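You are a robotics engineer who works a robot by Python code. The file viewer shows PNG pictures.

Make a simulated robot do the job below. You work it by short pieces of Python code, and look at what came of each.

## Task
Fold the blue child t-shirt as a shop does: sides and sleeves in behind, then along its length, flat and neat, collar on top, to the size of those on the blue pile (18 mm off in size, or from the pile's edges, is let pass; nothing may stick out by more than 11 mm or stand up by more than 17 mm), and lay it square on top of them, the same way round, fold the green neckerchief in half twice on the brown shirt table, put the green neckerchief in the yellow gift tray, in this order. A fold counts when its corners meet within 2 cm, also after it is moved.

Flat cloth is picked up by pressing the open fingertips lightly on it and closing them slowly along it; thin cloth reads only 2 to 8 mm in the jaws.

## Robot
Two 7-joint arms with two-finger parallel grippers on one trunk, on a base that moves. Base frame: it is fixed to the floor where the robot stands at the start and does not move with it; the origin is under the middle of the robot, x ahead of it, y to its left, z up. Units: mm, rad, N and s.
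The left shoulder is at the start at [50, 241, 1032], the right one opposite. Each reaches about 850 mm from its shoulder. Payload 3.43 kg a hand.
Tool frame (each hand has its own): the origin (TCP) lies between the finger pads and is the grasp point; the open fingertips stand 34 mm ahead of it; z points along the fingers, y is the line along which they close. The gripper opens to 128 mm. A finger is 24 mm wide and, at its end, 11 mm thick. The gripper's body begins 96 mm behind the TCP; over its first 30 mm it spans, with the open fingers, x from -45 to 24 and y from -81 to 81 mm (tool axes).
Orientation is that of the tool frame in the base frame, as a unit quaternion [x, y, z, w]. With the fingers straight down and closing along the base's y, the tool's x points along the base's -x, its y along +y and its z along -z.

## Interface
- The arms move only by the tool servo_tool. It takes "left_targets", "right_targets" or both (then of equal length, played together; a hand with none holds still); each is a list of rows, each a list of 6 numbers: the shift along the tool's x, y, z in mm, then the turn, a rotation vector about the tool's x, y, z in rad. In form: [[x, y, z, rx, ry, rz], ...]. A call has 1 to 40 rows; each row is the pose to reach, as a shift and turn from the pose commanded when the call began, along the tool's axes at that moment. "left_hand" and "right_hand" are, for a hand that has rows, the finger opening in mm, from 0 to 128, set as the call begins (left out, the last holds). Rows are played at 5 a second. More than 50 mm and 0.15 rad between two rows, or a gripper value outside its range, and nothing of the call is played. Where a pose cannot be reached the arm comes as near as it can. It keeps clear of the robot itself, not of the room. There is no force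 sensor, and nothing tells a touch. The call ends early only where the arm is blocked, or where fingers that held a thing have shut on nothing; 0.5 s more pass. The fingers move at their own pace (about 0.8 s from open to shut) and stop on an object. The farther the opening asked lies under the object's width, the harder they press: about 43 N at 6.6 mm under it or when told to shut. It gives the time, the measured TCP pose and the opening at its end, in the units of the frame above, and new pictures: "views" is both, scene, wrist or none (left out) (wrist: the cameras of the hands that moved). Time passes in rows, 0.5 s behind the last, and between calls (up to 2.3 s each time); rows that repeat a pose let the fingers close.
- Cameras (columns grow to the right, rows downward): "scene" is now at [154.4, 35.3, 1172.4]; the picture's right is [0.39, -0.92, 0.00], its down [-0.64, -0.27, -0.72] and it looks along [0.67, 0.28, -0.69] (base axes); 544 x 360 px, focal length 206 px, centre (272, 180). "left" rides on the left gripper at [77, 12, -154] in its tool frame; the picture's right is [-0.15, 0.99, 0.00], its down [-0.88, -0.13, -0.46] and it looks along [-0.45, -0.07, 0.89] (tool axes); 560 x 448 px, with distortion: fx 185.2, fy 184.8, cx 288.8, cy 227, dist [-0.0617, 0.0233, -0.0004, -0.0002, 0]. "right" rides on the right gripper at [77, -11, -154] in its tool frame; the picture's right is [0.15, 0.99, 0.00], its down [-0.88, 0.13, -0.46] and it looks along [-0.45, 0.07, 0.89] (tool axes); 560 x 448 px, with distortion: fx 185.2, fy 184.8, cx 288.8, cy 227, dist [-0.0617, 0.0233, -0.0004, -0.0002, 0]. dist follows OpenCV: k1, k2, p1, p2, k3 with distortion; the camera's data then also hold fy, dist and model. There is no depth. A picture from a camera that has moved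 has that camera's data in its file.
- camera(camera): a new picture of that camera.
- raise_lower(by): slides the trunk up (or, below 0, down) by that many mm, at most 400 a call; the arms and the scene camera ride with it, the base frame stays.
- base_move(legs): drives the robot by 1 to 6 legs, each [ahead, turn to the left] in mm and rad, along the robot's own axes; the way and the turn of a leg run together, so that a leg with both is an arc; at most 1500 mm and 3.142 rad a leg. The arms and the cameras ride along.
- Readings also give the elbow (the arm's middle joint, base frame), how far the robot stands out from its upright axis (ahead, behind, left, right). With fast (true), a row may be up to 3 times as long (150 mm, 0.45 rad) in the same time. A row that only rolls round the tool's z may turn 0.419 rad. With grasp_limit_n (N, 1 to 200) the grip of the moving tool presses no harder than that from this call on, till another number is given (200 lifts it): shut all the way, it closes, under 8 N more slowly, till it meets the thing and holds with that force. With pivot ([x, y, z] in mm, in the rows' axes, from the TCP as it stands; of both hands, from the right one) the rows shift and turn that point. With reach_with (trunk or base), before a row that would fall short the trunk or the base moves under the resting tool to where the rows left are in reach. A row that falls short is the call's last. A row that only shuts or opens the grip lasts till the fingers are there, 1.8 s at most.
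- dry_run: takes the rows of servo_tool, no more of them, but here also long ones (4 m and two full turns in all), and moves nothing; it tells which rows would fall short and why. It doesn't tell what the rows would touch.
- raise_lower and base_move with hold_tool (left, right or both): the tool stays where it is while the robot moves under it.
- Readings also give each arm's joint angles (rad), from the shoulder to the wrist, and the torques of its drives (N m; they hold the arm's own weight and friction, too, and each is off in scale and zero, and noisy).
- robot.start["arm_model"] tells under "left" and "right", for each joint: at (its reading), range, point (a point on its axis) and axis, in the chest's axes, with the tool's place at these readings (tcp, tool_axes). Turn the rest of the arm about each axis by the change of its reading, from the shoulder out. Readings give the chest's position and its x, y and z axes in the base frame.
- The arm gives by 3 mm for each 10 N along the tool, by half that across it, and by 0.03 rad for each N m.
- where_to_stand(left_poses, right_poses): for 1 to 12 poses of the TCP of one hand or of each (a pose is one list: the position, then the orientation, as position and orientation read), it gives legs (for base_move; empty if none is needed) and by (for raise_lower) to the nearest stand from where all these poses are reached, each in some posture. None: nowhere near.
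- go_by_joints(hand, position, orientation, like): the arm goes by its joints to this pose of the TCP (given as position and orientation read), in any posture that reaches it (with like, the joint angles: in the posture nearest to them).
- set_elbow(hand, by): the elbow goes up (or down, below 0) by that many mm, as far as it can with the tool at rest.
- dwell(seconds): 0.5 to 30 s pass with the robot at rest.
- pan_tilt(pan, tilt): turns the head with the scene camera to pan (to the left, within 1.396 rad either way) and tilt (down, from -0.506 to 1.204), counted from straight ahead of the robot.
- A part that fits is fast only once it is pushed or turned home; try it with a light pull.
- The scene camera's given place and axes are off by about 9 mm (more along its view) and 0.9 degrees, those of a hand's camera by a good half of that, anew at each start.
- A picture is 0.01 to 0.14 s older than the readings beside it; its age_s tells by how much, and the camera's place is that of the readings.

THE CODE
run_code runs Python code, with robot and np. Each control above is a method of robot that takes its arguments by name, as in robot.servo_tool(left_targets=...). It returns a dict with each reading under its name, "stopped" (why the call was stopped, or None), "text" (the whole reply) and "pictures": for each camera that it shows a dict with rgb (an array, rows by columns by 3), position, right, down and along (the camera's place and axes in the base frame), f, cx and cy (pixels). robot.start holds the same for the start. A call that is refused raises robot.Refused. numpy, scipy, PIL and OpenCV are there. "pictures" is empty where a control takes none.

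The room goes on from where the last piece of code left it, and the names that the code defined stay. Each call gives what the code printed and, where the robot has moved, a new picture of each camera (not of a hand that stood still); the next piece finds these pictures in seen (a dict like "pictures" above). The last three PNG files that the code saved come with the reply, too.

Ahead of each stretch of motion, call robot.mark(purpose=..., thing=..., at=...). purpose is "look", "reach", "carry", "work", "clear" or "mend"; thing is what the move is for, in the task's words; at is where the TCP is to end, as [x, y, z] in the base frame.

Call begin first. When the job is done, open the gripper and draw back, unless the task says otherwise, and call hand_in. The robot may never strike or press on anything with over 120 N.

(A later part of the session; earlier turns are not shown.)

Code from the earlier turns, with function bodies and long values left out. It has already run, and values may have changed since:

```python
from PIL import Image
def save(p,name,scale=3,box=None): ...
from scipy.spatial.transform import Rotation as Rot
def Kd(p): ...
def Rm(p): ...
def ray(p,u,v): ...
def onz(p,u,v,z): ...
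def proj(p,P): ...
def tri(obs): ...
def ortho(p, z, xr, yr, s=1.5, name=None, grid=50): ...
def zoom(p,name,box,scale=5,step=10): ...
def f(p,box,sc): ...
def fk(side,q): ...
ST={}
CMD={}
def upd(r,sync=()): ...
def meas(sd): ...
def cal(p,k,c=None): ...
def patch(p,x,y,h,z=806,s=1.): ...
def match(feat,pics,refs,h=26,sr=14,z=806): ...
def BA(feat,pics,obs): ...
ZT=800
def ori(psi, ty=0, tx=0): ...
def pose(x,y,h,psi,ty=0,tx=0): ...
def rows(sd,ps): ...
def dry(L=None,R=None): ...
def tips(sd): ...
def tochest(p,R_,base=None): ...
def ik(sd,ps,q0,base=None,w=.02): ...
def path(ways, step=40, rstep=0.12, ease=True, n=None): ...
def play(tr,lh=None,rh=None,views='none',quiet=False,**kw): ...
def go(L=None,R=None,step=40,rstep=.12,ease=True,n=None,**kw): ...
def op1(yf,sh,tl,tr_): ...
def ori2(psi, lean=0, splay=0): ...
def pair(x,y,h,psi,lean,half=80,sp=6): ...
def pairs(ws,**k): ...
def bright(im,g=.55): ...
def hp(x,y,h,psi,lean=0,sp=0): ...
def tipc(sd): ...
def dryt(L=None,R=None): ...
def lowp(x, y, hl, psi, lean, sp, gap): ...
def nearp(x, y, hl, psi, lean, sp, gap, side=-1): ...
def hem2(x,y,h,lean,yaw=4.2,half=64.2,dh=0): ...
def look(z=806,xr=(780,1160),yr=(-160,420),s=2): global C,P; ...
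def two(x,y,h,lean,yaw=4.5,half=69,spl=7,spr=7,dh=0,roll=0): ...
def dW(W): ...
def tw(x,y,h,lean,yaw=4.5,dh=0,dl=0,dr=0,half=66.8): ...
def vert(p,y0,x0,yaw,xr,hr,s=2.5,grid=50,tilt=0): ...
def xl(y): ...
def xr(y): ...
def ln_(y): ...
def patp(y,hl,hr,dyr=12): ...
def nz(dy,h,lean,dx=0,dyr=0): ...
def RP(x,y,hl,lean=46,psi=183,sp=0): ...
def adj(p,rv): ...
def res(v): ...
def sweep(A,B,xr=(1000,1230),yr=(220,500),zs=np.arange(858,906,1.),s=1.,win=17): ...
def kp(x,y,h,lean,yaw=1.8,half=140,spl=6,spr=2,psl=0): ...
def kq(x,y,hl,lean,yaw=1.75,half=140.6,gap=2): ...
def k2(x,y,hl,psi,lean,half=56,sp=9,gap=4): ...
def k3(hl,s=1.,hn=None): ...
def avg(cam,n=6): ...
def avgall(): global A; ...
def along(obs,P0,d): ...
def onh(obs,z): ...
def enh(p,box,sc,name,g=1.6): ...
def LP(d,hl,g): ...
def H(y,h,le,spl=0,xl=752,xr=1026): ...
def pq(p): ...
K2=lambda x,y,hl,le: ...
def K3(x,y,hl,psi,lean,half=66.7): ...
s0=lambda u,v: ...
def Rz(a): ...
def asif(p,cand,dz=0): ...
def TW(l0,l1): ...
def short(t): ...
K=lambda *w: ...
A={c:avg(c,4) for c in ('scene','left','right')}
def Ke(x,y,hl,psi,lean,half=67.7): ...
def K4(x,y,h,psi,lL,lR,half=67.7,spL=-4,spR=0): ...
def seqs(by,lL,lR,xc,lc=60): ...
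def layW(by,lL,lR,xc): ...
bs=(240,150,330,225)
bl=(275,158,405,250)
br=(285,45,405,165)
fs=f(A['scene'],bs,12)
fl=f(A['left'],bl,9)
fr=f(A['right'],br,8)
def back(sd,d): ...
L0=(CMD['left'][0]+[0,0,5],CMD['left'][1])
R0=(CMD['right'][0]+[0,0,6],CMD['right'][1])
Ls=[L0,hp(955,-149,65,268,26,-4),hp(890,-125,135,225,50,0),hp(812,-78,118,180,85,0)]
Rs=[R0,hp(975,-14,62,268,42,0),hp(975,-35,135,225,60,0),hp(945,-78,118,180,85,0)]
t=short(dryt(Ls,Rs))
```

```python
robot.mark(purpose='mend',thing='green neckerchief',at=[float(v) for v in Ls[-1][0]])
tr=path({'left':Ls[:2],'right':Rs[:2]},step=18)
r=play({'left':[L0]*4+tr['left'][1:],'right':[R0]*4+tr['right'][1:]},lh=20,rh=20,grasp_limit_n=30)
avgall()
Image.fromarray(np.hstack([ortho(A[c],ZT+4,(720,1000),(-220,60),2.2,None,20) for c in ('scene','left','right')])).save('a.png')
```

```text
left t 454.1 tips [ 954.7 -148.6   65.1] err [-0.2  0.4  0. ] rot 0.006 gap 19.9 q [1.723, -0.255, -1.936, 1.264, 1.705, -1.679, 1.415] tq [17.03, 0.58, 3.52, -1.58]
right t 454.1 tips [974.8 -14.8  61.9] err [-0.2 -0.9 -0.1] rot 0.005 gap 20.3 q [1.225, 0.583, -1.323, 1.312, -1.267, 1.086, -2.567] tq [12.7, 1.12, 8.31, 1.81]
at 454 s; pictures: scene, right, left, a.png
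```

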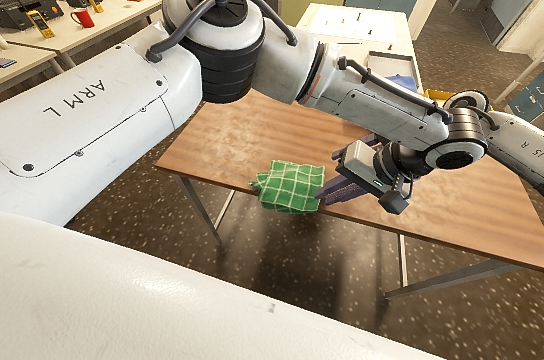

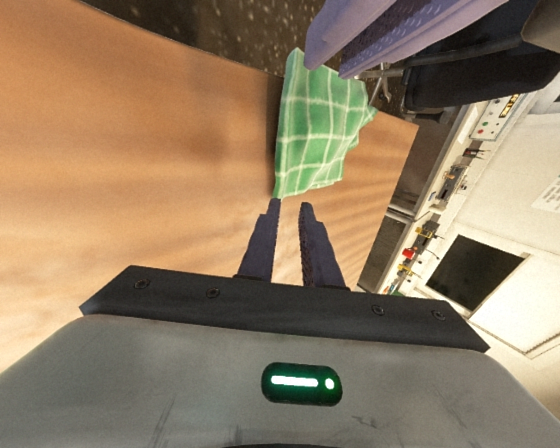

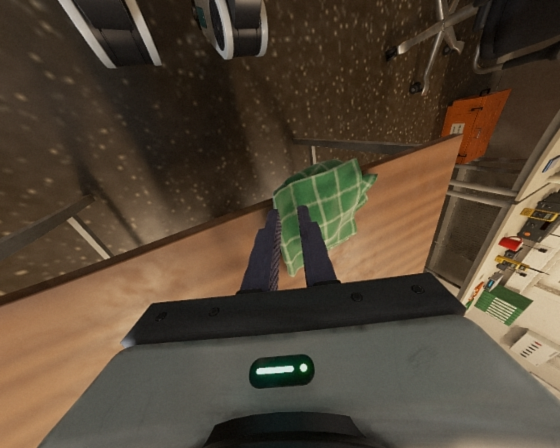

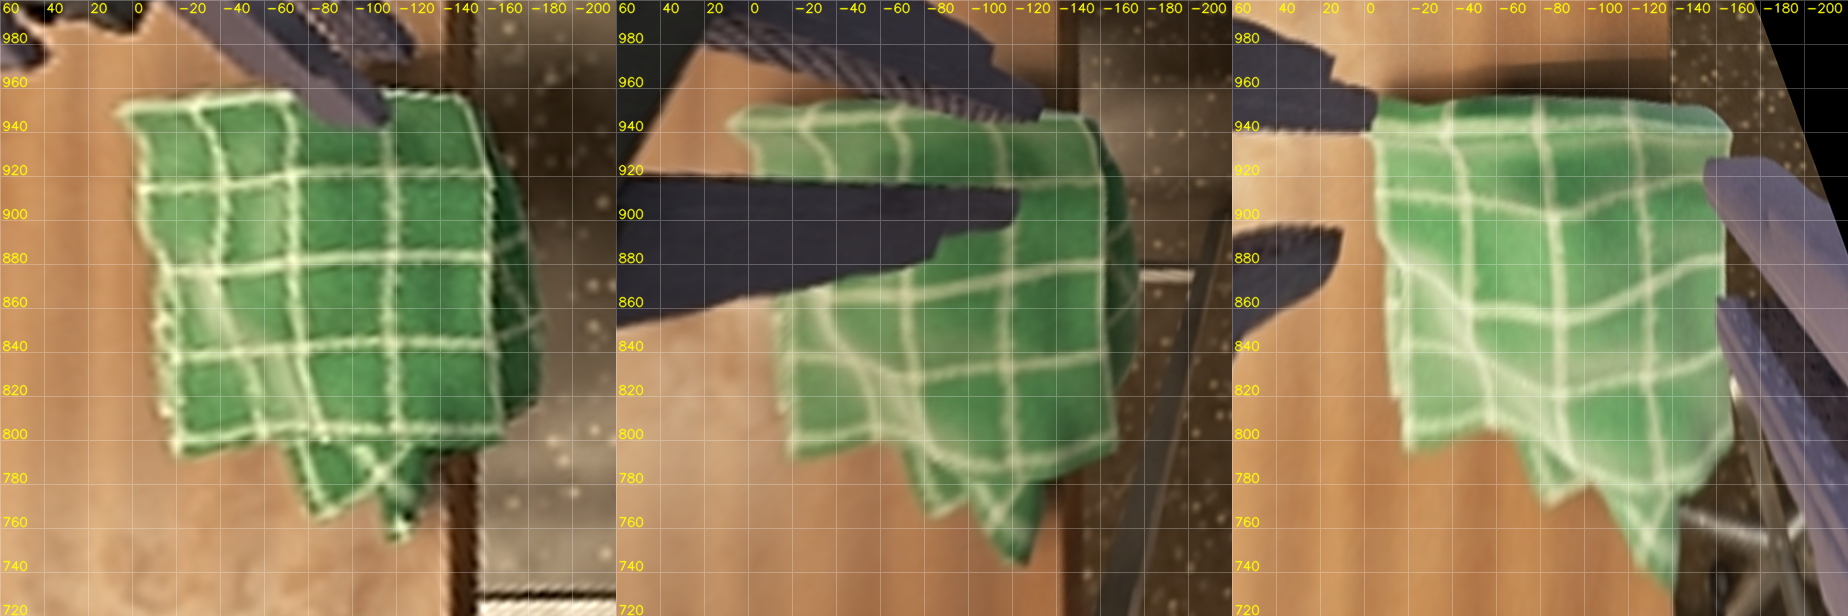

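```python
r=go(Ls[2:],Rs[2:],step=40,rstep=.13,lh=64,rh=54)
if not r['bad']:
    robot.mark(purpose='mend',thing='green neckerchief',at=[812,-232,818])
    r=robot.base_move(legs=[[-120,0]]);upd(r,('left','right'));print(r['stopped'],tips('left'),tips('right'))
    if not r['stopped'] and tips('left')[1]<-190:
        r=robot.raise_lower(by=-100);upd(r,('left','right'));print(r['text'])
    CUR=tuple(ST['robot x, y, heading']);print(tips('left'),tips('right'))
    avgall()
```

```text
STOP None t: 458.5
left_position: [821.7, -113.7, 924.5]
left_orientation: [-0.033, 0.761, 0.648, -0.012]
left_finger_gap: 64.0
left_joint angles: [1.717, 0.038, -2.562, 2.251, 0.206, -1.998, 1.121]
left_joint torques: [14.99, -1.15, 2.44, 0.2, -0.22, -0.61, -0.06]
left_elbow: [695.0, -210.0, 1190.0]
left hand out of reach, approached as far as the arm can: row 15 (row 15: joint 3, 6 at its end (1 is at the shoulder); short by 6.0 mm and 0.052 rad)
right_position: [949.1, -108.8, 922.8]
right_orientation: [-0.027, 0.744, 0.668, -0.016]
right_finger_gap: 54.2
right_joint angles: [1.452, 0.052, -2.274, 2.051, -0.087, -1.972, -2.494]
right_joint torques: [10.29, -0.31, 6.72, 1.72, -0.74, -0.42, 0.24]
right_elbow: [1179.0, -213.0, 1112.0]
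left joints allow a turn about the tool's z of: [4.014, -1.745]
right joints allow a turn about the tool's z of: [0.0, -0.873]
trunk travel left (down, up): [-333.0, 68.0]
robot x, y, heading: [937.6, -571.2, 1.567]
stands out: [500.0, 280.0, 310.0, 310.0]
chest position: [937.0, -569.4, 1161.5]
chest axes: [[0.0008, 1.0, 0.0], [-1.0, 0.0008, 0.0003], [0.0003, 0.0, 1.0]]
head pan, tilt: [0.297, 0.948]
left t 458.5 tips [819.6 -80.2 119.1] err [0. 0. 0.] rot 0.0 gap 64.0 q [1.717, 0.038, -2.562, 2.251, 0.206, -1.998, 1.121] tq [14.99, -1.15, 2.44, 0.2]
right t 458.5 tips [947.1 -75.1 119.1] err [0. 0. 0.] rot 0.0 gap 54.2 q [1.452, 0.052, -2.274, 2.051, -0.087, -1.972, -2.494] tq [10.29, -0.31, 6.72, 1.72]
at 458 s; pictures: scene, right, left
```

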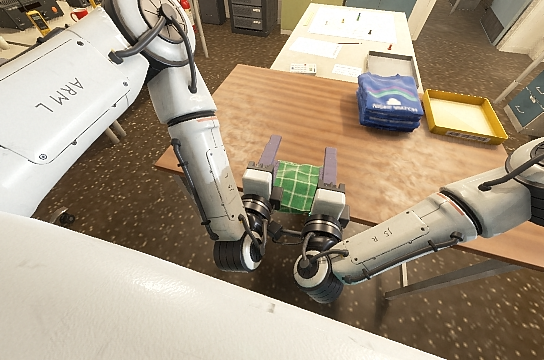

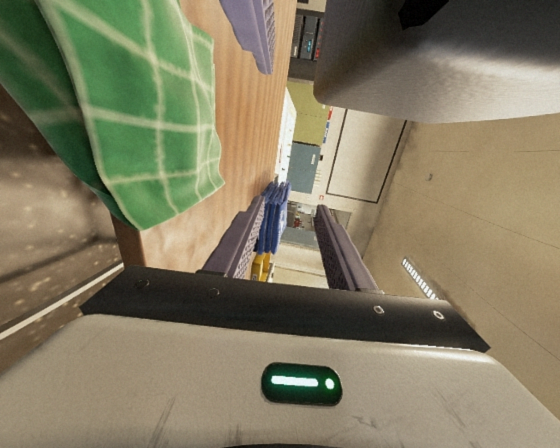

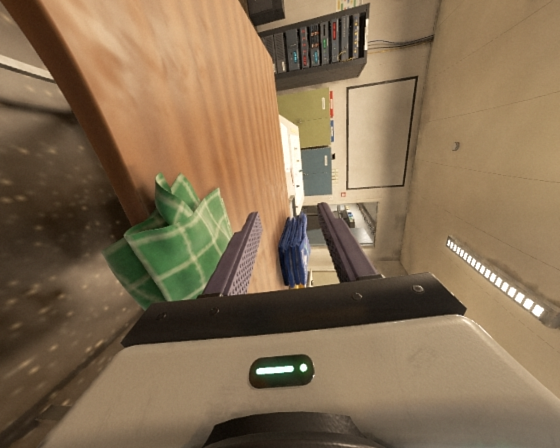

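```python
CUR=tuple(ST['robot x, y, heading'])
print(robot.start['arm_model']['left'].keys() if isinstance(robot.start['arm_model']['left'],dict) else '')
try:
    print([j['range'] for j in robot.start['arm_model']['left']['joints']])
except Exception as e: print(robot.start['arm_model']['left'])
for by in (-700,-740,-780):
  for dz in (-100,-150,-200):
    cand=(937.6,by,np.degrees(CUR[2]))
    W2=[(asif(hp(815,y,h,180,l,0),cand,dz),asif(hp(940,y,h2,180,l,0),cand,dz)) for y,h,h2,l in ((-195,-10,0,85),(-148,-10,0,85),(-148,30,5,85),(-100,220,220,50),(0,150,150,48),(-145,4,4,75))]
    print(by,dz,short(dW(W2)))
```

```text
dict_keys(['at', 'range', 'point', 'axis', 'slides', 'tcp', 'tool_axes'])
{'at': [-0.33807, 2.37103, 0.60319, 1.30463, 2.28097, -1.849, 0.22096], 'range': [[-1.15192, 2.96706], [-0.40143, 2.56563], [-2.56563, 2.56563], [0.03491, 2.51327], [-2.86234, 2.86234], [-2.00713, 2.00713], [-3.00197, 3.00197]], 'point': [[50.0, 176.7, 0.0], [50.0, 241.1, 0.0], [72.1, 305.9, 63.0], [141.9, 448.9, 211.8], [231.8, 444.4, 250.7], [423.3, 401.7, 306.7], [423.3, 401.7, 251.7]], 'axis': [[0.0, -1.0, 0.0], [0.9434, 0.0, -0.3316], [-0.2379, -0.6966, -0.6769], [0.345, 0.5909, -0.7293], [-0.9386, 0.2095, -0.2743], [-0.2179, -0.976, 0.0002], [0.0003, 0.0001, 1.0]], 'slides': [False, False, False, False, False, False, False], 'tcp': [423.2, 401.7, 70.7], 'tool_axes': [[-1.0, -0.0013, 0.0003], [-0.0013, 1.0, -0.0001], [-0.0003, -0.0001, -1.0]]}
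-700 -100 left 1, 2, 5, 6 joint 3, 6 at its end (1 is at the | right 4, 5 joint 7 at its end (1 is at the sh
-700 -150 left 2, 6 the arm would meet the other arm | right 1, 2, 4, 5, 6 the arm would meet the other arm
-700 -200 left 2, 6 the arm would meet the other arm | right 1, 2, 4, 5, 6 the arm would meet the other arm
-740 -100 left 1, 2, 6 the arm would meet the other arm | right 4, 5, 6 joint 7 at its end (1 is at the sh
-740 -150 left 1, 2, 6 the arm would meet the other arm | right 4, 5, 6 joint 7 at its end (1 is at the sh
-740 -200 left 1, 2, 6 the arm would meet the other arm | right 4, 5, 6 joint 7 at its end (1 is at the sh
-780 -100 left 1, 2, 6 the arm would meet the other arm | right 4, 5, 6 joint 7 at its end (1 is at the sh
-780 -150 left 1, 2, 6 the arm would meet the other arm | right 4, 5, 6 joint 7 at its end (1 is at the sh
-780 -200 left 1, 6 the arm would meet the other arm | right 4, 5, 6 joint 7 at its end (1 is at the sh
at 458 s; pictures: scene
```

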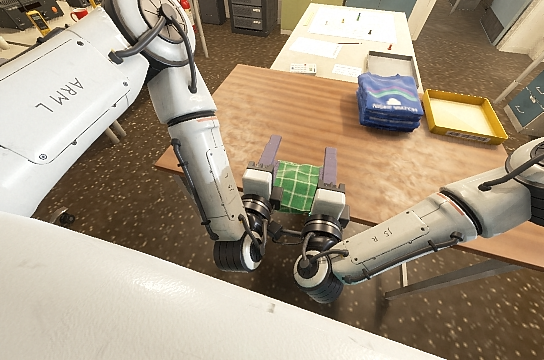

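```python
def rollz(p,a): return (p[0],p[1]@Rot.from_rotvec([0,0,a]).as_matrix())
def HL(x,y,h,l,sp=0): return hp(x,y,h,180,l,sp)
def HR(x,y,h,l,sp=0): return hp(x,y,h,0,-l,sp)
Rout=hp(1020,-75,125,180,80,0);Lst=hp(815,-75,130,180,76,0)
for sg in (1,-1):
    print(sg,short(dW([(Lst,Rout),(Lst,rollz(Rout,sg*np.pi/2)),(Lst,rollz(Rout,sg*np.pi*.999))])))
pre=[(Lst,Rout),(Lst,rollz(Rout,np.pi/2)),(Lst,rollz(Rout,np.pi*.999))]
for by in (-690,-720,-760):
  for dz in (-100,-130,-170):
    cand=(937.6,by,np.degrees(CUR[2]))
    W2=[(asif(HL(815,y,h,l),cand,dz),asif(HR(940,y,h2,l),cand,dz)) for y,h,h2,l in ((-195,-10,0,85),(-148,-10,0,85),(-148,30,5,85),(-100,220,220,50),(0,150,150,48),(-145,4,4,75))]
    print(by,dz,short(dW(pre+W2)))
```

```text
1 right 3 joint 3, 7 at its end (1 is at the
-1 right 2, 3 joint 3, 7 at its end (1 is at the
-690 -100 right 3, 4, 5, 6, 7, 8, 9 joint 3, 7 at its end (1 is at the
-690 -130 right 3, 4, 5, 6, 7, 8, 9 joint 3, 7 at its end (1 is at the
-690 -170 right 3, 4, 5, 6, 7, 8, 9 joint 3, 7 at its end (1 is at the
-720 -100 right 3, 4, 5, 6, 7, 8, 9 joint 3, 7 at its end (1 is at the
-720 -130 right 3, 4, 5, 6, 7, 8, 9 joint 3, 7 at its end (1 is at the
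-720 -170 right 3, 4, 5, 6, 7, 8, 9 joint 3, 7 at its end (1 is at the
-760 -100 right 3, 4, 5, 6, 7, 8, 9 joint 3, 7 at its end (1 is at the
-760 -130 right 3, 4, 5, 6, 7, 8, 9 joint 3, 7 at its end (1 is at the
-760 -170 right 3, 4, 5, 6, 7, 8, 9 joint 3, 7 at its end (1 is at the
at 458 s; pictures: scene
```

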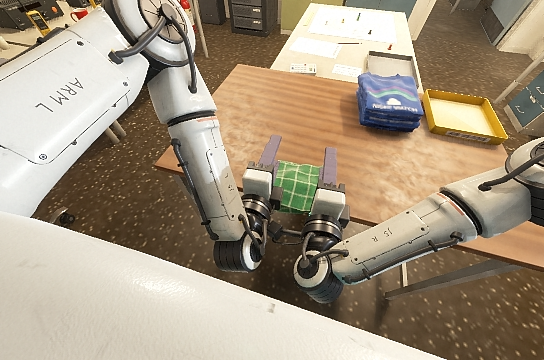

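```python
print(robot.start['arm_model']['right'])
print(ST['right_joint angles'],ST['left_joint angles'])
print(dW([(Lst,Rout),(Lst,rollz(Rout,-np.pi/4)),(Lst,rollz(Rout,-np.pi/2))]))
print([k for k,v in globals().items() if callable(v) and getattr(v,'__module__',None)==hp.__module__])
```

```text
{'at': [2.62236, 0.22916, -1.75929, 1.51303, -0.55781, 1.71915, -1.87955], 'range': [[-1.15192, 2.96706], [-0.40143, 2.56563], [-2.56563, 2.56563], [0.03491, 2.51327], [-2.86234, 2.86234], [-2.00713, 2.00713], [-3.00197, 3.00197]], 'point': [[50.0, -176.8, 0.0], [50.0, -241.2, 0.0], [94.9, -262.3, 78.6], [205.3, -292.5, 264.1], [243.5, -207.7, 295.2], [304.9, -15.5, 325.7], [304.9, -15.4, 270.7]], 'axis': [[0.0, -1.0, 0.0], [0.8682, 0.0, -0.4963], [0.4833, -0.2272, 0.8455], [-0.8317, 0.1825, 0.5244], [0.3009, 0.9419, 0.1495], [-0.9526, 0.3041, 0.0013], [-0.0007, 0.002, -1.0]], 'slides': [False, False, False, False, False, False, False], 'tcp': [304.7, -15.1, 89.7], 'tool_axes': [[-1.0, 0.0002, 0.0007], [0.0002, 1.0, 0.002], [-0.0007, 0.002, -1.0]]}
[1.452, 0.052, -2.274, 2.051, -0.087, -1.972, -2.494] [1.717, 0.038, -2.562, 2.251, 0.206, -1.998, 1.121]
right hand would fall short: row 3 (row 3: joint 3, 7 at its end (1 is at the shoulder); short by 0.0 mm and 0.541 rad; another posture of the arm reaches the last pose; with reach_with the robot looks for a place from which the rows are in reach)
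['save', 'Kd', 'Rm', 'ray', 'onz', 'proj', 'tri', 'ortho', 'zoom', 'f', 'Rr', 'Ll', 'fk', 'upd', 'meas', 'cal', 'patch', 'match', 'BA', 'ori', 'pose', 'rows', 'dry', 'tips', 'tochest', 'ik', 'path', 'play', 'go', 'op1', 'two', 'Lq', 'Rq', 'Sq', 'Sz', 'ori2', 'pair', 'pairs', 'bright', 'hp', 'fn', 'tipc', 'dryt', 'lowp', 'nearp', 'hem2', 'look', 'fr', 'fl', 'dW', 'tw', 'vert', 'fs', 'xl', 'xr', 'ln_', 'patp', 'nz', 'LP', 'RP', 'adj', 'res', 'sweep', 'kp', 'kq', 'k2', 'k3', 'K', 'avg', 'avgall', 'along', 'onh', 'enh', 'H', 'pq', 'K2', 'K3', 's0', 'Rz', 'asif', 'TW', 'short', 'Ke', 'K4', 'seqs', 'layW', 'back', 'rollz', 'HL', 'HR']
at 458 s; pictures: scene
```

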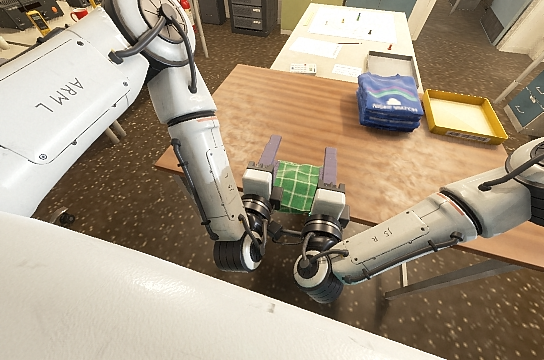

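```python
print(dW([(Lst,Rout)]+[(Lst,rollz(Rout,a)) for a in (.8,1.6,2.4,2.9)]))
print(dW([(Lst,Rout)]+[(Lst,rollz(Rout,a)) for a in (.8,1.6,2.4,2.9,3.05,3.14)]))
```

```text
every row is in reach
right hand would fall short: row 7 (row 7: joint 3, 7 at its end (1 is at the shoulder); short by 0.0 mm and 2.199 rad; another posture of the arm reaches the last pose; with reach_with the robot looks for a place from which the rows are in reach)
at 458 s; pictures: scene
```

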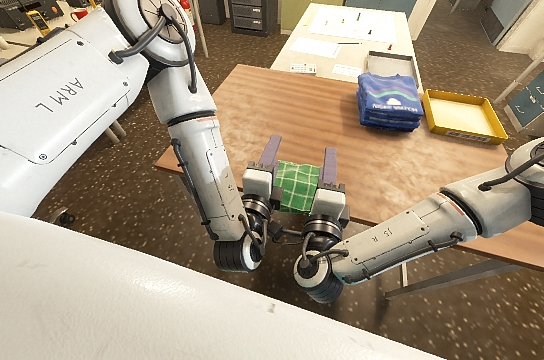

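```python
qL=np.array(ST['left_joint angles']);qR=np.array(ST['right_joint angles'])+[0,0,0,0,0,0,np.pi]
for by in (-700,-740):
  for dz in (-100,-150,-200):
    base=(937,by,90,1161.5+dz)
    out=[]
    for y,h,l in ((-195,-10,85),(-148,0,85),(-100,220,50),(0,150,48)):
        a=ik('left',HL(815,y,h,l),qL,base);b=ik('right',HR(940,y,h,l),qR,base)
        out.append((np.round(a[0][[2,3,5]],2).tolist(),round(a[1],1),np.round(b[0][[2,3,5]],2).tolist(),round(b[1],1)))
    cand=(937.6,by,np.degrees(CUR[2]))
    W2=[(asif(HL(815,y,h,l),cand,dz),hp(1120,-75,125,180,80,0)) for y,h,l in ((-195,-10,85),(-148,-10,85),(-148,30,85),(-100,220,50),(0,150,48),(-145,4,75))]
    print(by,dz,short(dW(W2)));print('   ',out)
```

```text
-700 -100 left 1 joint 3, 6 at its end (1 is at the
    [([-0.96, 2.12, -1.1], np.float64(0.0), [-1.12, 1.89, -1.21], np.float64(0.0)), ([-0.96, 2.04, -1.08], np.float64(0.0), [-1.12, 1.8, -1.21], np.float64(0.0)), ([-1.61, 1.9, -1.41], np.float64(0.0), [-1.66, 1.67, -1.43], np.float64(0.0)), ([-1.5, 1.52, -1.28], np.float64(0.0), [-1.54, 1.28, -1.32], np.float64(0.0))]
-700 -150 OK
    [([-0.89, 2.26, -1.13], np.float64(0.0), [-1.09, 2.01, -1.27], np.float64(0.0)), ([-0.88, 2.16, -1.13], np.float64(0.0), [-1.08, 1.92, -1.27], np.float64(0.0)), ([-1.59, 1.82, -1.43], np.float64(0.0), [-1.63, 1.59, -1.45], np.float64(0.0)), ([-1.51, 1.47, -1.3], np.float64(0.0), [-1.54, 1.22, -1.34], np.float64(0.0))]
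-700 -200 OK
    [([-0.81, 2.37, -1.19], np.float64(0.0), [-1.07, 2.11, -1.34], np.float64(0.0)), ([-0.8, 2.26, -1.2], np.float64(0.0), [-1.04, 2.01, -1.35], np.float64(0.0)), ([-1.56, 1.71, -1.47], np.float64(0.0), [-1.59, 1.48, -1.48], np.float64(0.0)), ([-1.51, 1.39, -1.33], np.float64(0.0), [-1.52, 1.13, -1.36], np.float64(0.0))]
-740 -100 OK
    [([-0.98, 2.03, -1.08], np.float64(0.0), [-1.13, 1.8, -1.21], np.float64(0.0)), ([-1.01, 1.93, -1.07], np.float64(0.0), [-1.14, 1.7, -1.2], np.float64(0.0)), ([-1.58, 1.75, -1.37], np.float64(0.0), [-1.62, 1.52, -1.4], np.float64(0.0)), ([-1.44, 1.31, -1.22], np.float64(0.0), [-1.47, 1.05, -1.25], np.float64(0.0))]
-740 -150 OK
    [([-0.89, 2.16, -1.12], np.float64(0.0), [-1.09, 1.92, -1.26], np.float64(0.0)), ([-0.93, 2.04, -1.12], np.float64(0.0), [-1.1, 1.81, -1.26], np.float64(0.0)), ([-1.56, 1.66, -1.39], np.float64(0.0), [-1.6, 1.43, -1.42], np.float64(0.0)), ([-1.45, 1.25, -1.26], np.float64(0.0), [-1.47, 0.98, -1.28], np.float64(0.0))]
-740 -200 OK
    [([-0.81, 2.26, -1.18], np.float64(0.0), [-1.05, 2.01, -1.34], np.float64(0.0)), ([-0.85, 2.14, -1.19], np.float64(0.0), [-1.06, 1.9, -1.33], np.float64(0.0)), ([-1.54, 1.55, -1.43], np.float64(0.0), [-1.57, 1.32, -1.44], np.float64(0.0)), ([-1.45, 1.17, -1.29], np.float64(0.0), [-1.46, 0.87, -1.3], np.float64(0.0))]
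at 458 s; pictures: scene
```

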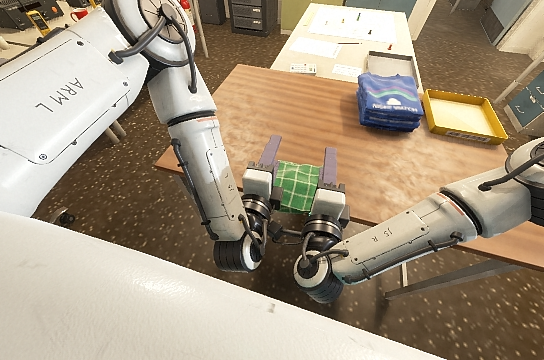

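```python
robot.mark(purpose='mend',thing='green neckerchief',at=[820,-264,795])
r=robot.base_move(legs=[[-150,0]]);upd(r,('left','right'));print(r['stopped'],tips('left'),tips('right'))
if not r['stopped'] and tips('left')[1]<-215:
    r=robot.raise_lower(by=-130);upd(r,('left','right'));print(r['text'])
CUR=tuple(ST['robot x, y, heading']);print(tips('left'),tips('right'))
avgall()
save(A['left'],'a.png',2);save(A['right'],'b.png',2);save(A['scene'],'c.png',2)
```

```text
None [ 819.6768 -227.4082  119.5039] [ 946.6142 -222.7514  119.382 ]
t: 462.2
left_position: [821.5, -261.3, 795.6]
left_orientation: [-0.033, 0.762, 0.647, -0.011]
left_finger_gap: 64.0
left_joint angles: [1.714, 0.038, -2.564, 2.248, 0.202, -1.995, 1.121]
left_joint torques: [14.27, -0.98, 1.89, 0.24, -0.37, -0.75, 0.05]
left_elbow: [694.0, -358.0, 1062.0]
right_position: [948.4, -256.7, 793.7]
right_orientation: [-0.028, 0.743, 0.669, -0.016]
right_finger_gap: 54.2
right_joint angles: [1.443, 0.052, -2.276, 2.046, -0.096, -1.972, -2.498]
right_joint torques: [9.2, -0.69, 5.82, 1.18, -0.55, -0.44, 0.1]
right_elbow: [1179.0, -361.0, 982.0]
trunk travel left (down, up): [-203.0, 198.0]
robot x, y, heading: [937.8, -717.4, 1.572]
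stands out: [500.0, 280.0, 310.0, 310.0]
chest position: [936.5, -717.1, 1034.4]
chest axes: [[0.0007, 1.0, 0.0], [-1.0, 0.0007, 0.0], [0.0, 0.0, 1.0]]
head pan, tilt: [0.298, 0.948]
[ 819.4791 -227.8152   -9.9395] [ 946.3192 -222.9518   -9.8682]
at 462 s; pictures: scene, right, left, a.png, b.png, c.png
```

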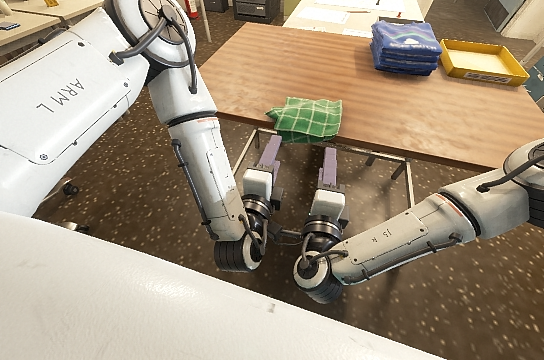

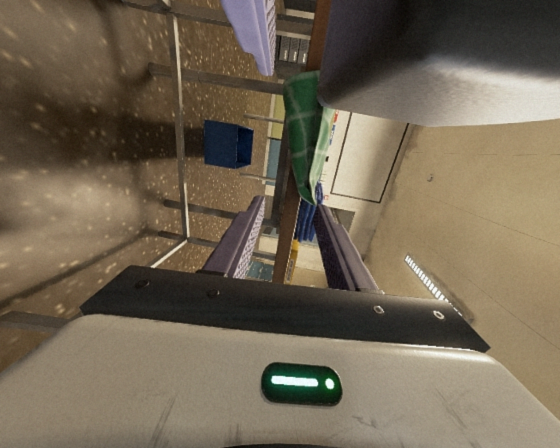

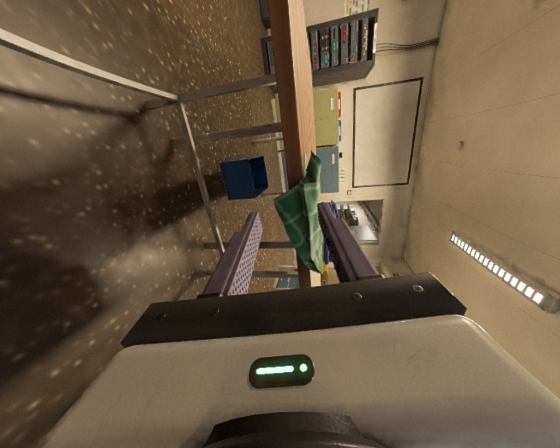

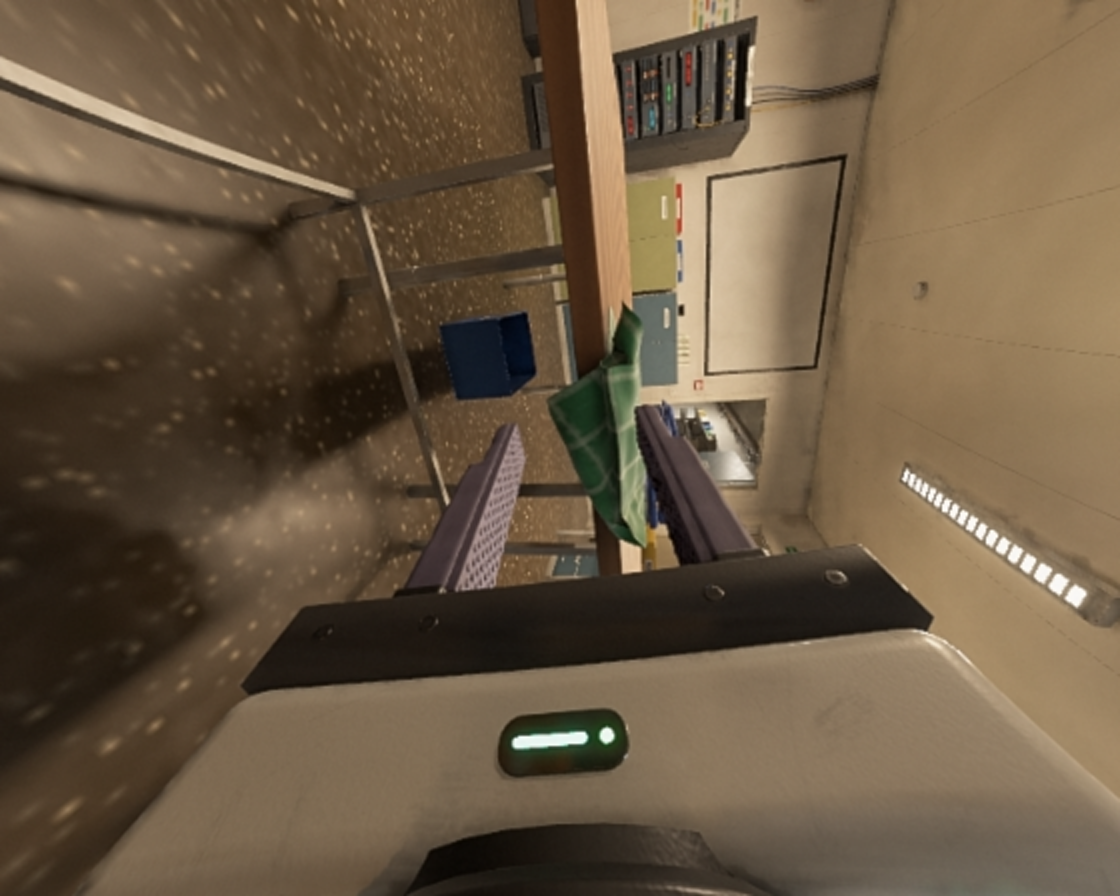

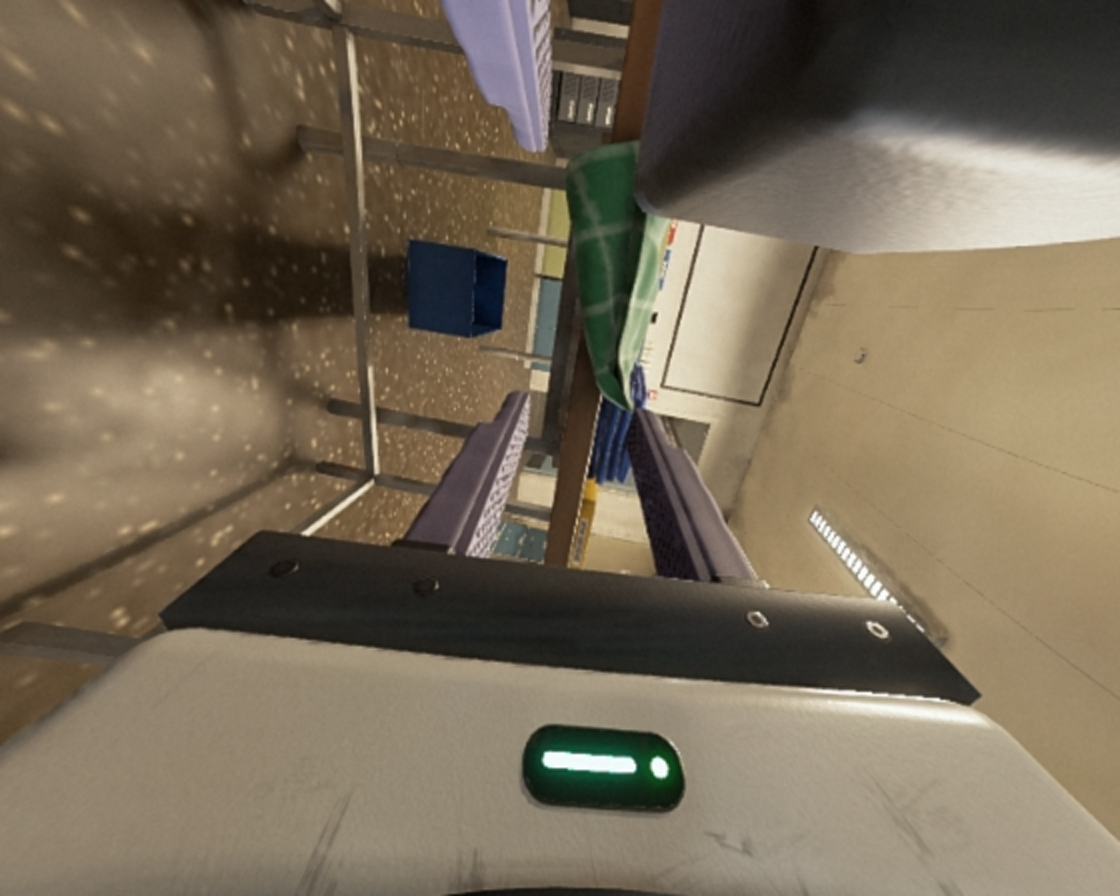

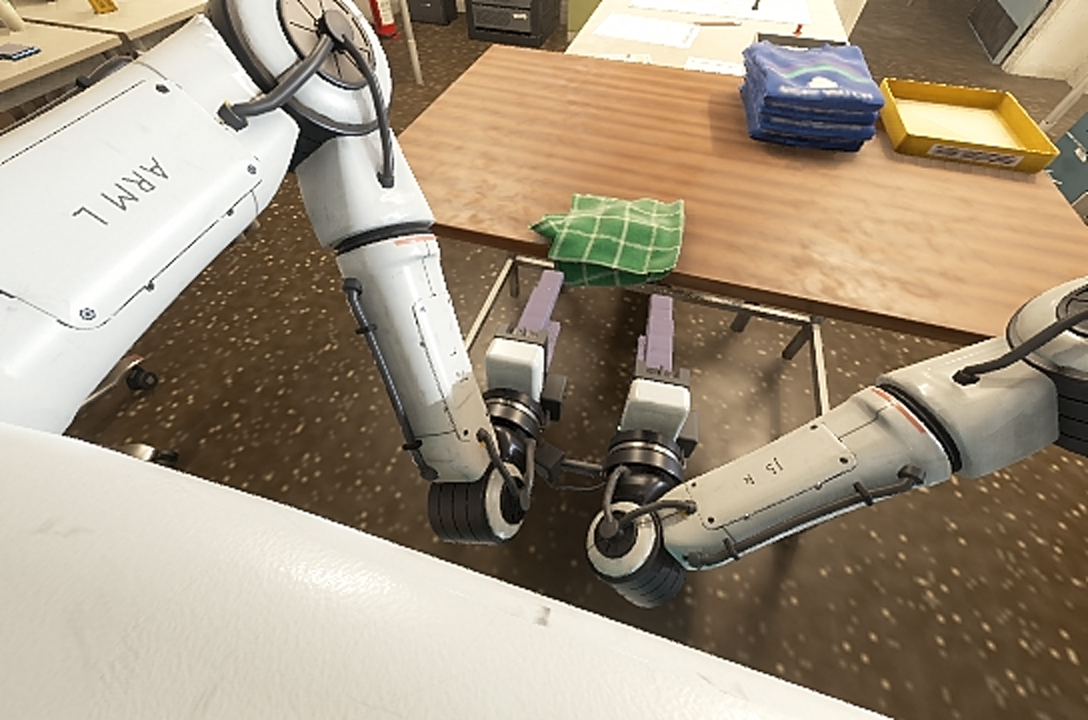

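```python
bl=(262,145,342,280);br=(270,60,345,215);bs=(258,88,352,150)
enh(A['left'],bl,8,'a.png',0.7);enh(A['right'],br,7,'b.png',0.7);enh(A['scene'],bs,11,'c.png',0.9)
```

```text
at 462 s; pictures: a.png, b.png, c.png
```

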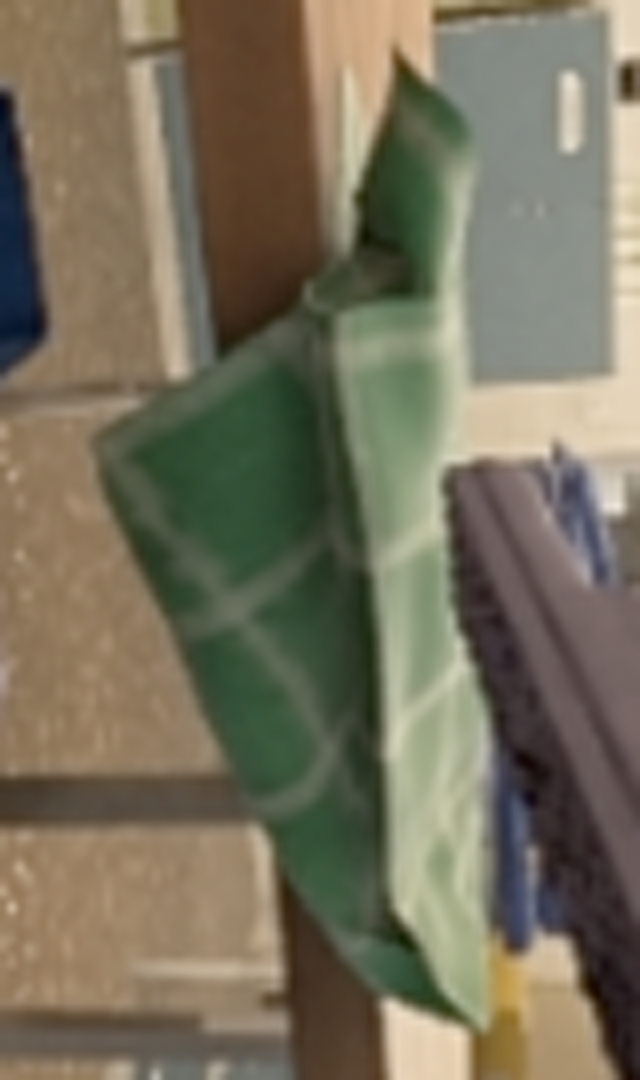

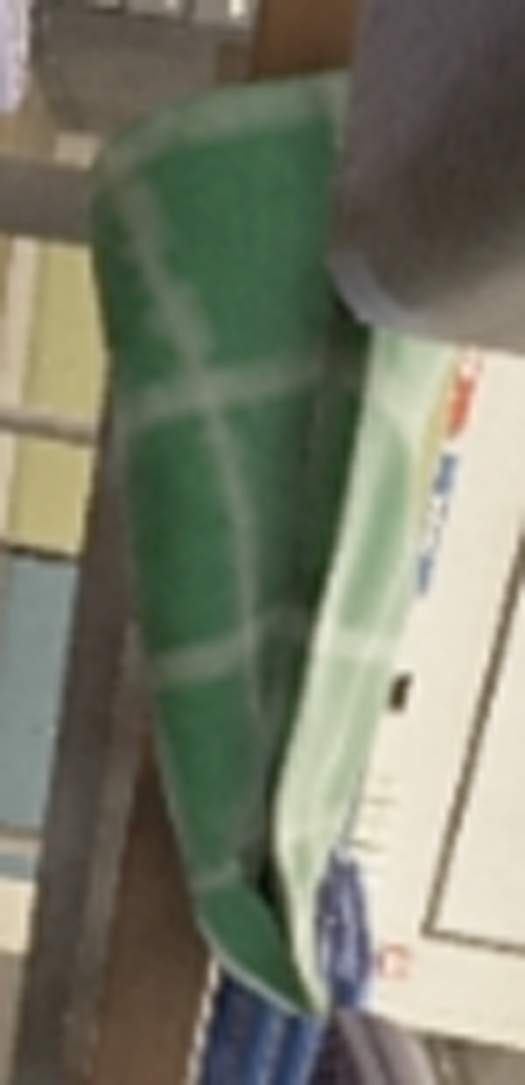

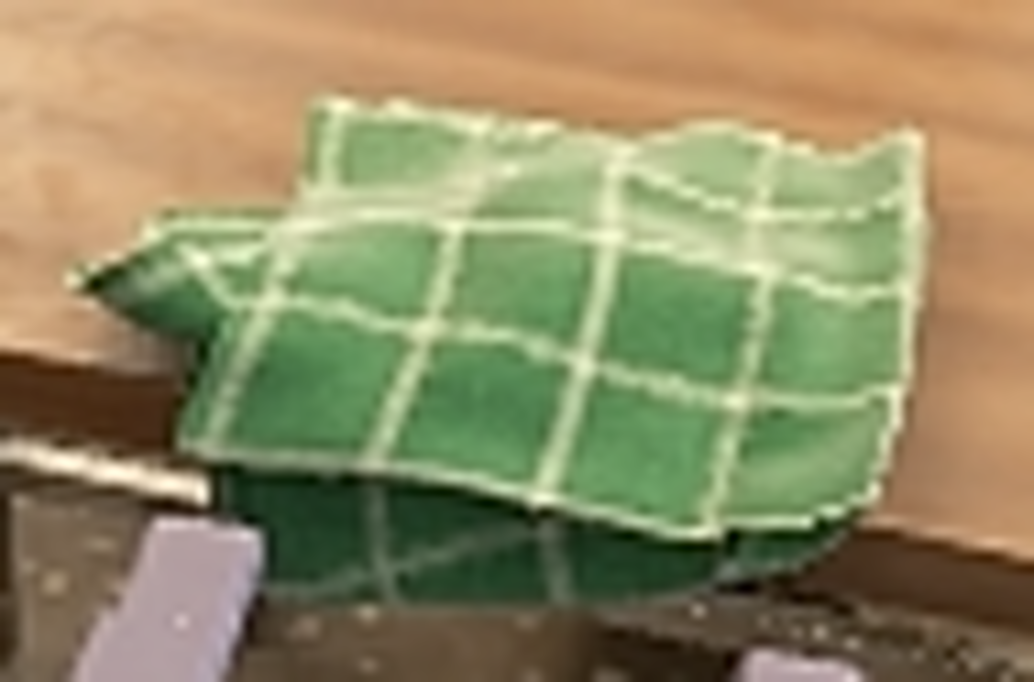

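```python
def rows(sd,ps):
    p0,R0=CMD[sd];out=[];pv=np.zeros(3)
    for p,R_ in ps:
        rv=Rot.from_matrix(R0.T@R_).as_rotvec();a=np.linalg.norm(rv)
        if a>1e-6:
            c=[rv/a*(a+2*np.pi*k) for k in (0,-1,1)]
            rv=min(c,key=lambda v:np.linalg.norm(v-pv))
        pv=rv;out.append([float(v) for v in np.r_[R0.T@(p-p0),rv]])
    return out
def roty(p,deg,pos=None):
    # turn pose about base y through the fingertip centre; optional new tip position (x,y,h)
    Q=Rot.from_euler('y',deg,degrees=True).as_matrix();R_=Q@p[1]
    tp=p[0]+34*p[1][:,2] if pos is None else np.array(pos,float)+[0,0,ZT]
    return tp-34*R_[:,2],R_
Lup=hp(740,-130,120,200,20,0)
RM=hp(812,-151,10,180,88,0)
seqA=[(hp(740,-200,70,185,55,0),hp(900,-205,5,180,86,0)),(Lup,hp(812,-185,8,180,88,0)),(Lup,RM),(Lup,roty(RM,80,(930,-155,135))),(Lup,roty(RM,150,(1075,-160,70)))]
Rh=seqA[-1][1]
seqB=[(hp(785,-105,0,212,0,0),Rh),(hp(790,-290,70,195,0,0),Rh),(hp(805,-45,3,180,0,0),Rh),(hp(790,-150,80,180,45,0),Rh),(HL(805,-185,0,85),Rh),(HL(805,-150,0,85),Rh)]
for by in (-717,-680,-650,-620):
  for dz in (0,60):
    cand=(937.8,by,np.degrees(CUR[2]))
    print(by,dz,short(dW([tuple(asif(p,cand,dz) for p in w) for w in seqA+seqB])))
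```

```text
-717 0 left 8 the arm is stretched
-717 60 left 8 the arm is stretched
-680 0 left 1 joint 4 at its end (1 is at the sh
-680 60 OK
-650 0 left 1, 2 joint 4 at its end (1 is at the sh | right 1, 2 joint 6, 7 at its end (1 is at the
-650 60 left 1, 2 joint 4 at its end (1 is at the sh
-620 0 left 1, 2, 10, 11 joint 4 at its end (1 is at the sh | right 1, 2 joint 6, 7 at its end (1 is at the
-620 60 left 1, 2 joint 3, 4 at its end (1 is at the | right 1, 2 the arm would meet the robot's bod
at 462 s; pictures: scene
```

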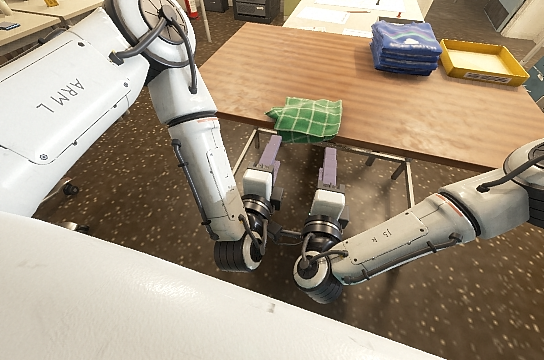

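```python
def seqC(xa=795,xb=1095,lf=8,ln=80):
    S=[(HL(xa,-215,60,55),HR(xb,-215,60,55)),(HL(xa,-150,35,25),HR(xb,-150,35,25)),(HL(xa,-12,10,lf),HR(xb,-12,10,lf))]
    Rf=S[-1][1];L0=hp(xb,-143,2,0,-ln,0)
    S+=[(HL(xa+60,-150,90,55),Rf),(roty(L0,-90,(xb-80,-190,50)),Rf),(hp(xb,-185,2,0,-ln,0),Rf),(L0,Rf)]
    for a in (45,90,135,170):
        x=(xa+xb)/2+(xb-xa)/2*np.cos(np.radians(a if a<170 else 180));h=8+125*np.sin(np.radians(a if a<170 else 180))
        Rr_=(hp(x,-12,h,0,-lf,0));Rr_=(Rr_[0],Rr_[1]@Rot.from_rotvec([0,0,-np.radians(a)]).as_matrix())
        S.append((roty(L0,-a,(x,-143,h)),Rr_))
    return S
pre=[(Lup,hp(900,-205,5,180,86,0)),(Lup,RM),(Lup,roty(RM,80,(930,-155,135))),(Lup,roty(RM,150,(1075,-160,70)))]
for by in (-670,-650,-630):
  for dz in (0,60):
    cand=(937.8,by,np.degrees(CUR[2]))
    al=pre+[tuple(asif(p,cand,dz) for p in w) for w in seqC()]
    print(by,dz,short(dW(al)))
```

```text
-670 0 left 5, 10, 11 joint 4 at its end (1 is at the sh | right 5, 6, 13, 14, 15 joint 4 at its end (1 is at the sh
-670 60 left 5, 10, 11 joint 4 at its end (1 is at the sh | right 5, 13, 14, 15 joint 4 at its end (1 is at the sh
-650 0 left 5, 6, 9, 10, 11, 12 joint 4 at its end (1 is at the sh | right 5, 6, 13, 14, 15 joint 4 at its end (1 is at the sh
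-650 60 left 5, 6, 10, 11 joint 4 at its end (1 is at the sh | right 5, 6, 14, 15 joint 4 at its end (1 is at the sh
-630 0 left 5, 6, 9, 10, 11, 12 joint 4 at its end (1 is at the sh | right 5, 6, 14, 15 joint 4 at its end (1 is at the sh
-630 60 left 5, 6, 10, 11 joint 4 at its end (1 is at the sh | right 5, 6, 14, 15 joint 4 at its end (1 is at the sh
at 462 s; pictures: scene
```

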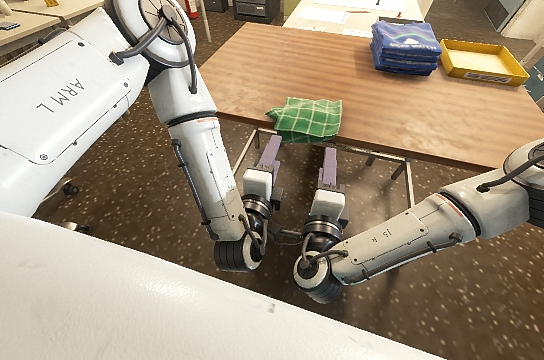

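```python
fs=f(A['scene'],bs,11);fl=f(A['left'],bl,8);fr=f(A['right'],br,7)
for nm,o in (('flap tip',[fl(95,440),fr(95,170)]),('flap x3 edge',[fl(185,640),fr(122,415),fs(390,600)]),('flap s x3',[fl(232,612),fr(208,388),fs(385,570)]),('flap s x2',[fl(330,760),fr(252,650),fs(545,520)]),('flap x2 edge',[fl(255,808),fr(155,672),fs(560,603)]),('top tip',[fl(338,312),fs(180,445)]),('top x3',[fl(370,572),fs(375,468)]),('top x2',[fl(392,738),fr(315,635),fs(540,500)]),('C',[fl(482,1030),fr(322,1015),fs(875,505)]),('Qb1',[fl(398,50),fs(72,282)]),('Btop edge',[fl(308,295),fs(195,375)])):
    X,e=tri(o);print(nm,(X-[0,0,ZT]).round(1),e)
# table edge from the left camera against the scene camera
for u,v in ((303,10),(318,200)):
    o,r_=ray(*fl(u,v));print('edge if y=-141:',(o+r_*(-141-o[1])/r_[1]-[0,0,ZT]).round(1))
for u,v in ((180,10),(215,330)):
    o,r_=ray(*fl(u,v));print('lower edge if y=-141:',(o+r_*(-141-o[1])/r_[1]-[0,0,ZT]).round(1))
Image.fromarray(ortho(A['scene'],ZT+2,(720,1000),(-220,60),3,None,20)).save('a.png')
```

```text
flap tip [ 817.9 -154.6  -46.7] [array([-0.8, -0.1]), array([1. , 0.5])]
flap x3 edge [ 853.6 -167.   -32.9] [array([-1.8, -0.5]), array([ 2.6, -0.3]), array([0.6, 0.3])]
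flap s x3 [ 849.1 -168.2  -21.6] [array([-0.7,  0.3]), array([0.6, 0.7]), array([-0.3, -0.2])]
flap s x2 [ 885.9 -156.6   -6.9] [array([-0.3, -0.1]), array([ 0.7, -1.1]), array([0.6, 0.2])]
flap x2 edge [ 892.8 -164.9  -22.6] [array([-0.9,  0.4]), array([ 1. , -0.7]), array([ 0.3, -0.2])]
top tip [ 796.5 -167.3    2.7] [array([-0.4,  0.8]), array([-0.3, -0.3])]
top x3 [ 843.8 -164.3    4.9] [array([-0.1,  0.2]), array([-0.1, -0.1])]
top x2 [ 882.  -160.     4.1] [array([-1.4,  1.3]), array([ 0.9, -0.7]), array([-0.1, -0.7])]
C [ 953.2 -157.6   19.9] [array([-0.7,  0.7]), array([-0.1,  0.8]), array([-0.6, -0.8])]
Qb1 [ 757.4 -130.5   13.4] [array([-0.4,  0.9]), array([-0.4, -0.3])]
Btop edge [ 794.8 -137.8   -3.5] [array([ 1. , -1.8]), array([0.8, 0.8])]
edge if y=-141: [ 747.7 -141.    -1.2]
edge if y=-141: [ 779.9 -141.    -1.4]
lower edge if y=-141: [ 745.3 -141.   -22.7]
lower edge if y=-141: [ 801.9 -141.   -22.9]
at 462 s; pictures: a.png
```

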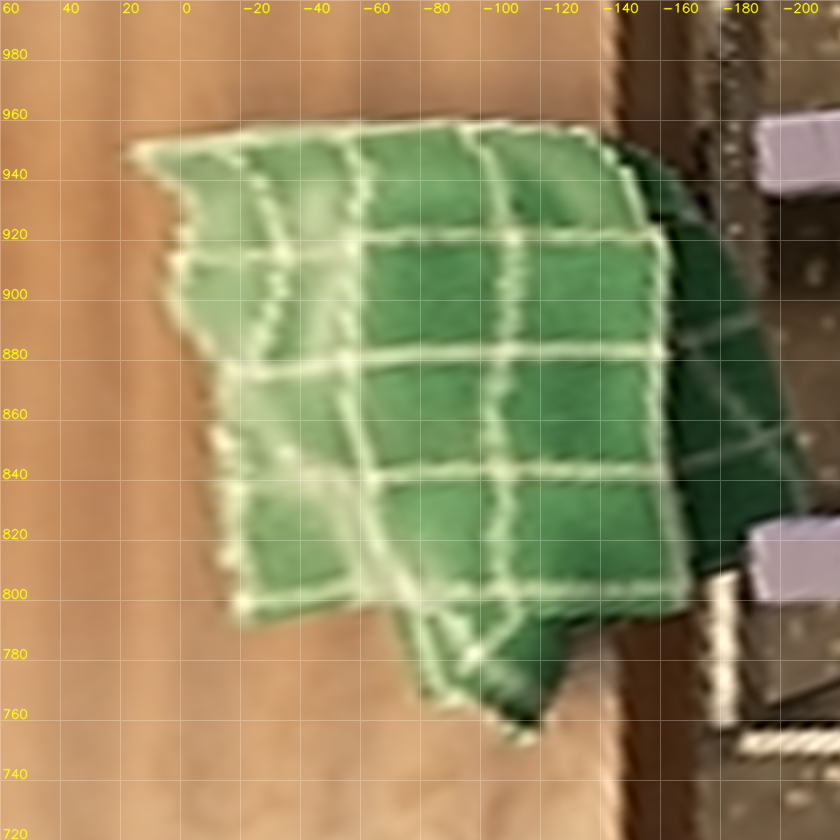

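```python
Lup=hp(735,-135,115,205,22,0)
RM=hp(812,-152,8,180,88,0);Ro=roty(RM,125,(1030,-160,125))
A1=[(hp(755,-215,50,186,62,0),hp(905,-210,4,180,85,0)),(Lup,hp(812,-185,7,180,88,0)),(Lup,RM),(Lup,roty(RM,70,(890,-158,115))),(Lup,Ro)]
A2=[(hp(785,-105,0,212,8,0),Ro),(hp(800,-100,70,195,12,0),Ro),(hp(805,-40,3,180,18,0),Ro),(hp(820,-105,0,180,5,0),Ro),(hp(720,-190,60,180,60,0),Ro)]
A3=[(hp(720,-190,60,180,60,0),roty(RM,5,(812,-152,14))),(HL(812,-145,0,85),roty(RM,170,(945,-185,10)))]
A4=[(HL(812,-60,200,50),HR(945,-60,200,50)),(HL(812,20,150,50),HR(945,20,150,50)),(HL(812,-145,4,75),HR(945,-145,4,75))]
for by,dz in ((-717.4,0),(-690,0),(-675,0),(-675,50)):
    cand=(937.8,by,np.degrees(CUR[2]))
    T_=lambda S:[tuple(asif(p,cand,dz) for p in w) for w in S]
    print(by,dz,short(dW(A1[:1]+T_(A1[1:]+A2))),'||',short(dW(A1[:1]+T_(A1[1:3]+[A1[4]]+A4))))
```

```text
-717.4 0 OK || OK
-690 0 left 10 joint 4 at its end (1 is at the sh || OK
-675 0 left 10 joint 4 at its end (1 is at the sh || OK
-675 50 left 10 joint 4 at its end (1 is at the sh || OK
at 462 s; pictures: scene
```

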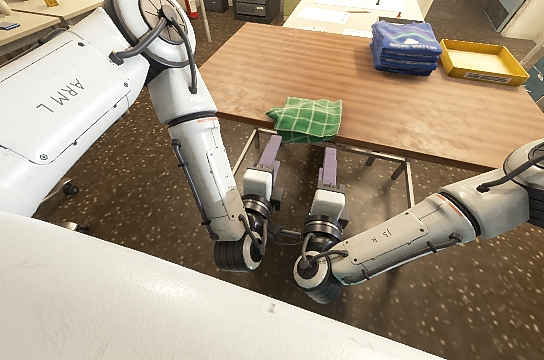

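```python
Ls=[a for a,b in A1[:2]];Rs=[b for a,b in A1[:2]]
tr=path({'left':Ls,'right':Rs},step=35,rstep=.12)
t=short(dryt(tr['left'],tr['right']));print(t,len(tr['left']))
if t=='OK':
    robot.mark(purpose='mend',thing='green neckerchief',at=[float(v) for v in RM[0]])
    r=play(tr,lh=34,rh=26)
    avgall()
    save(A['right'],'a.png',5,(220,110,380,290));save(A['left'],'b.png',2)
```

```text
OK 11
left t 464.9 tips [ 735.5 -135.4  114.1] err [ 0.5 -0.6 -0.9] rot 0.004 gap 33.1 q [2.14, 0.529, -1.97, 1.538, 1.679, -1.422, -0.197] tq [19.0, -1.17, 4.33, -2.55]
right t 464.9 tips [ 812.  -185.1    6.3] err [-0.1 -0.1 -0.6] rot 0.006 gap 26.1 q [1.344, -0.304, -2.101, 1.496, -0.01, -1.852, -2.639] tq [9.43, -1.13, 7.02, 0.56]
at 465 s; pictures: scene, right, left, a.png, b.png
```

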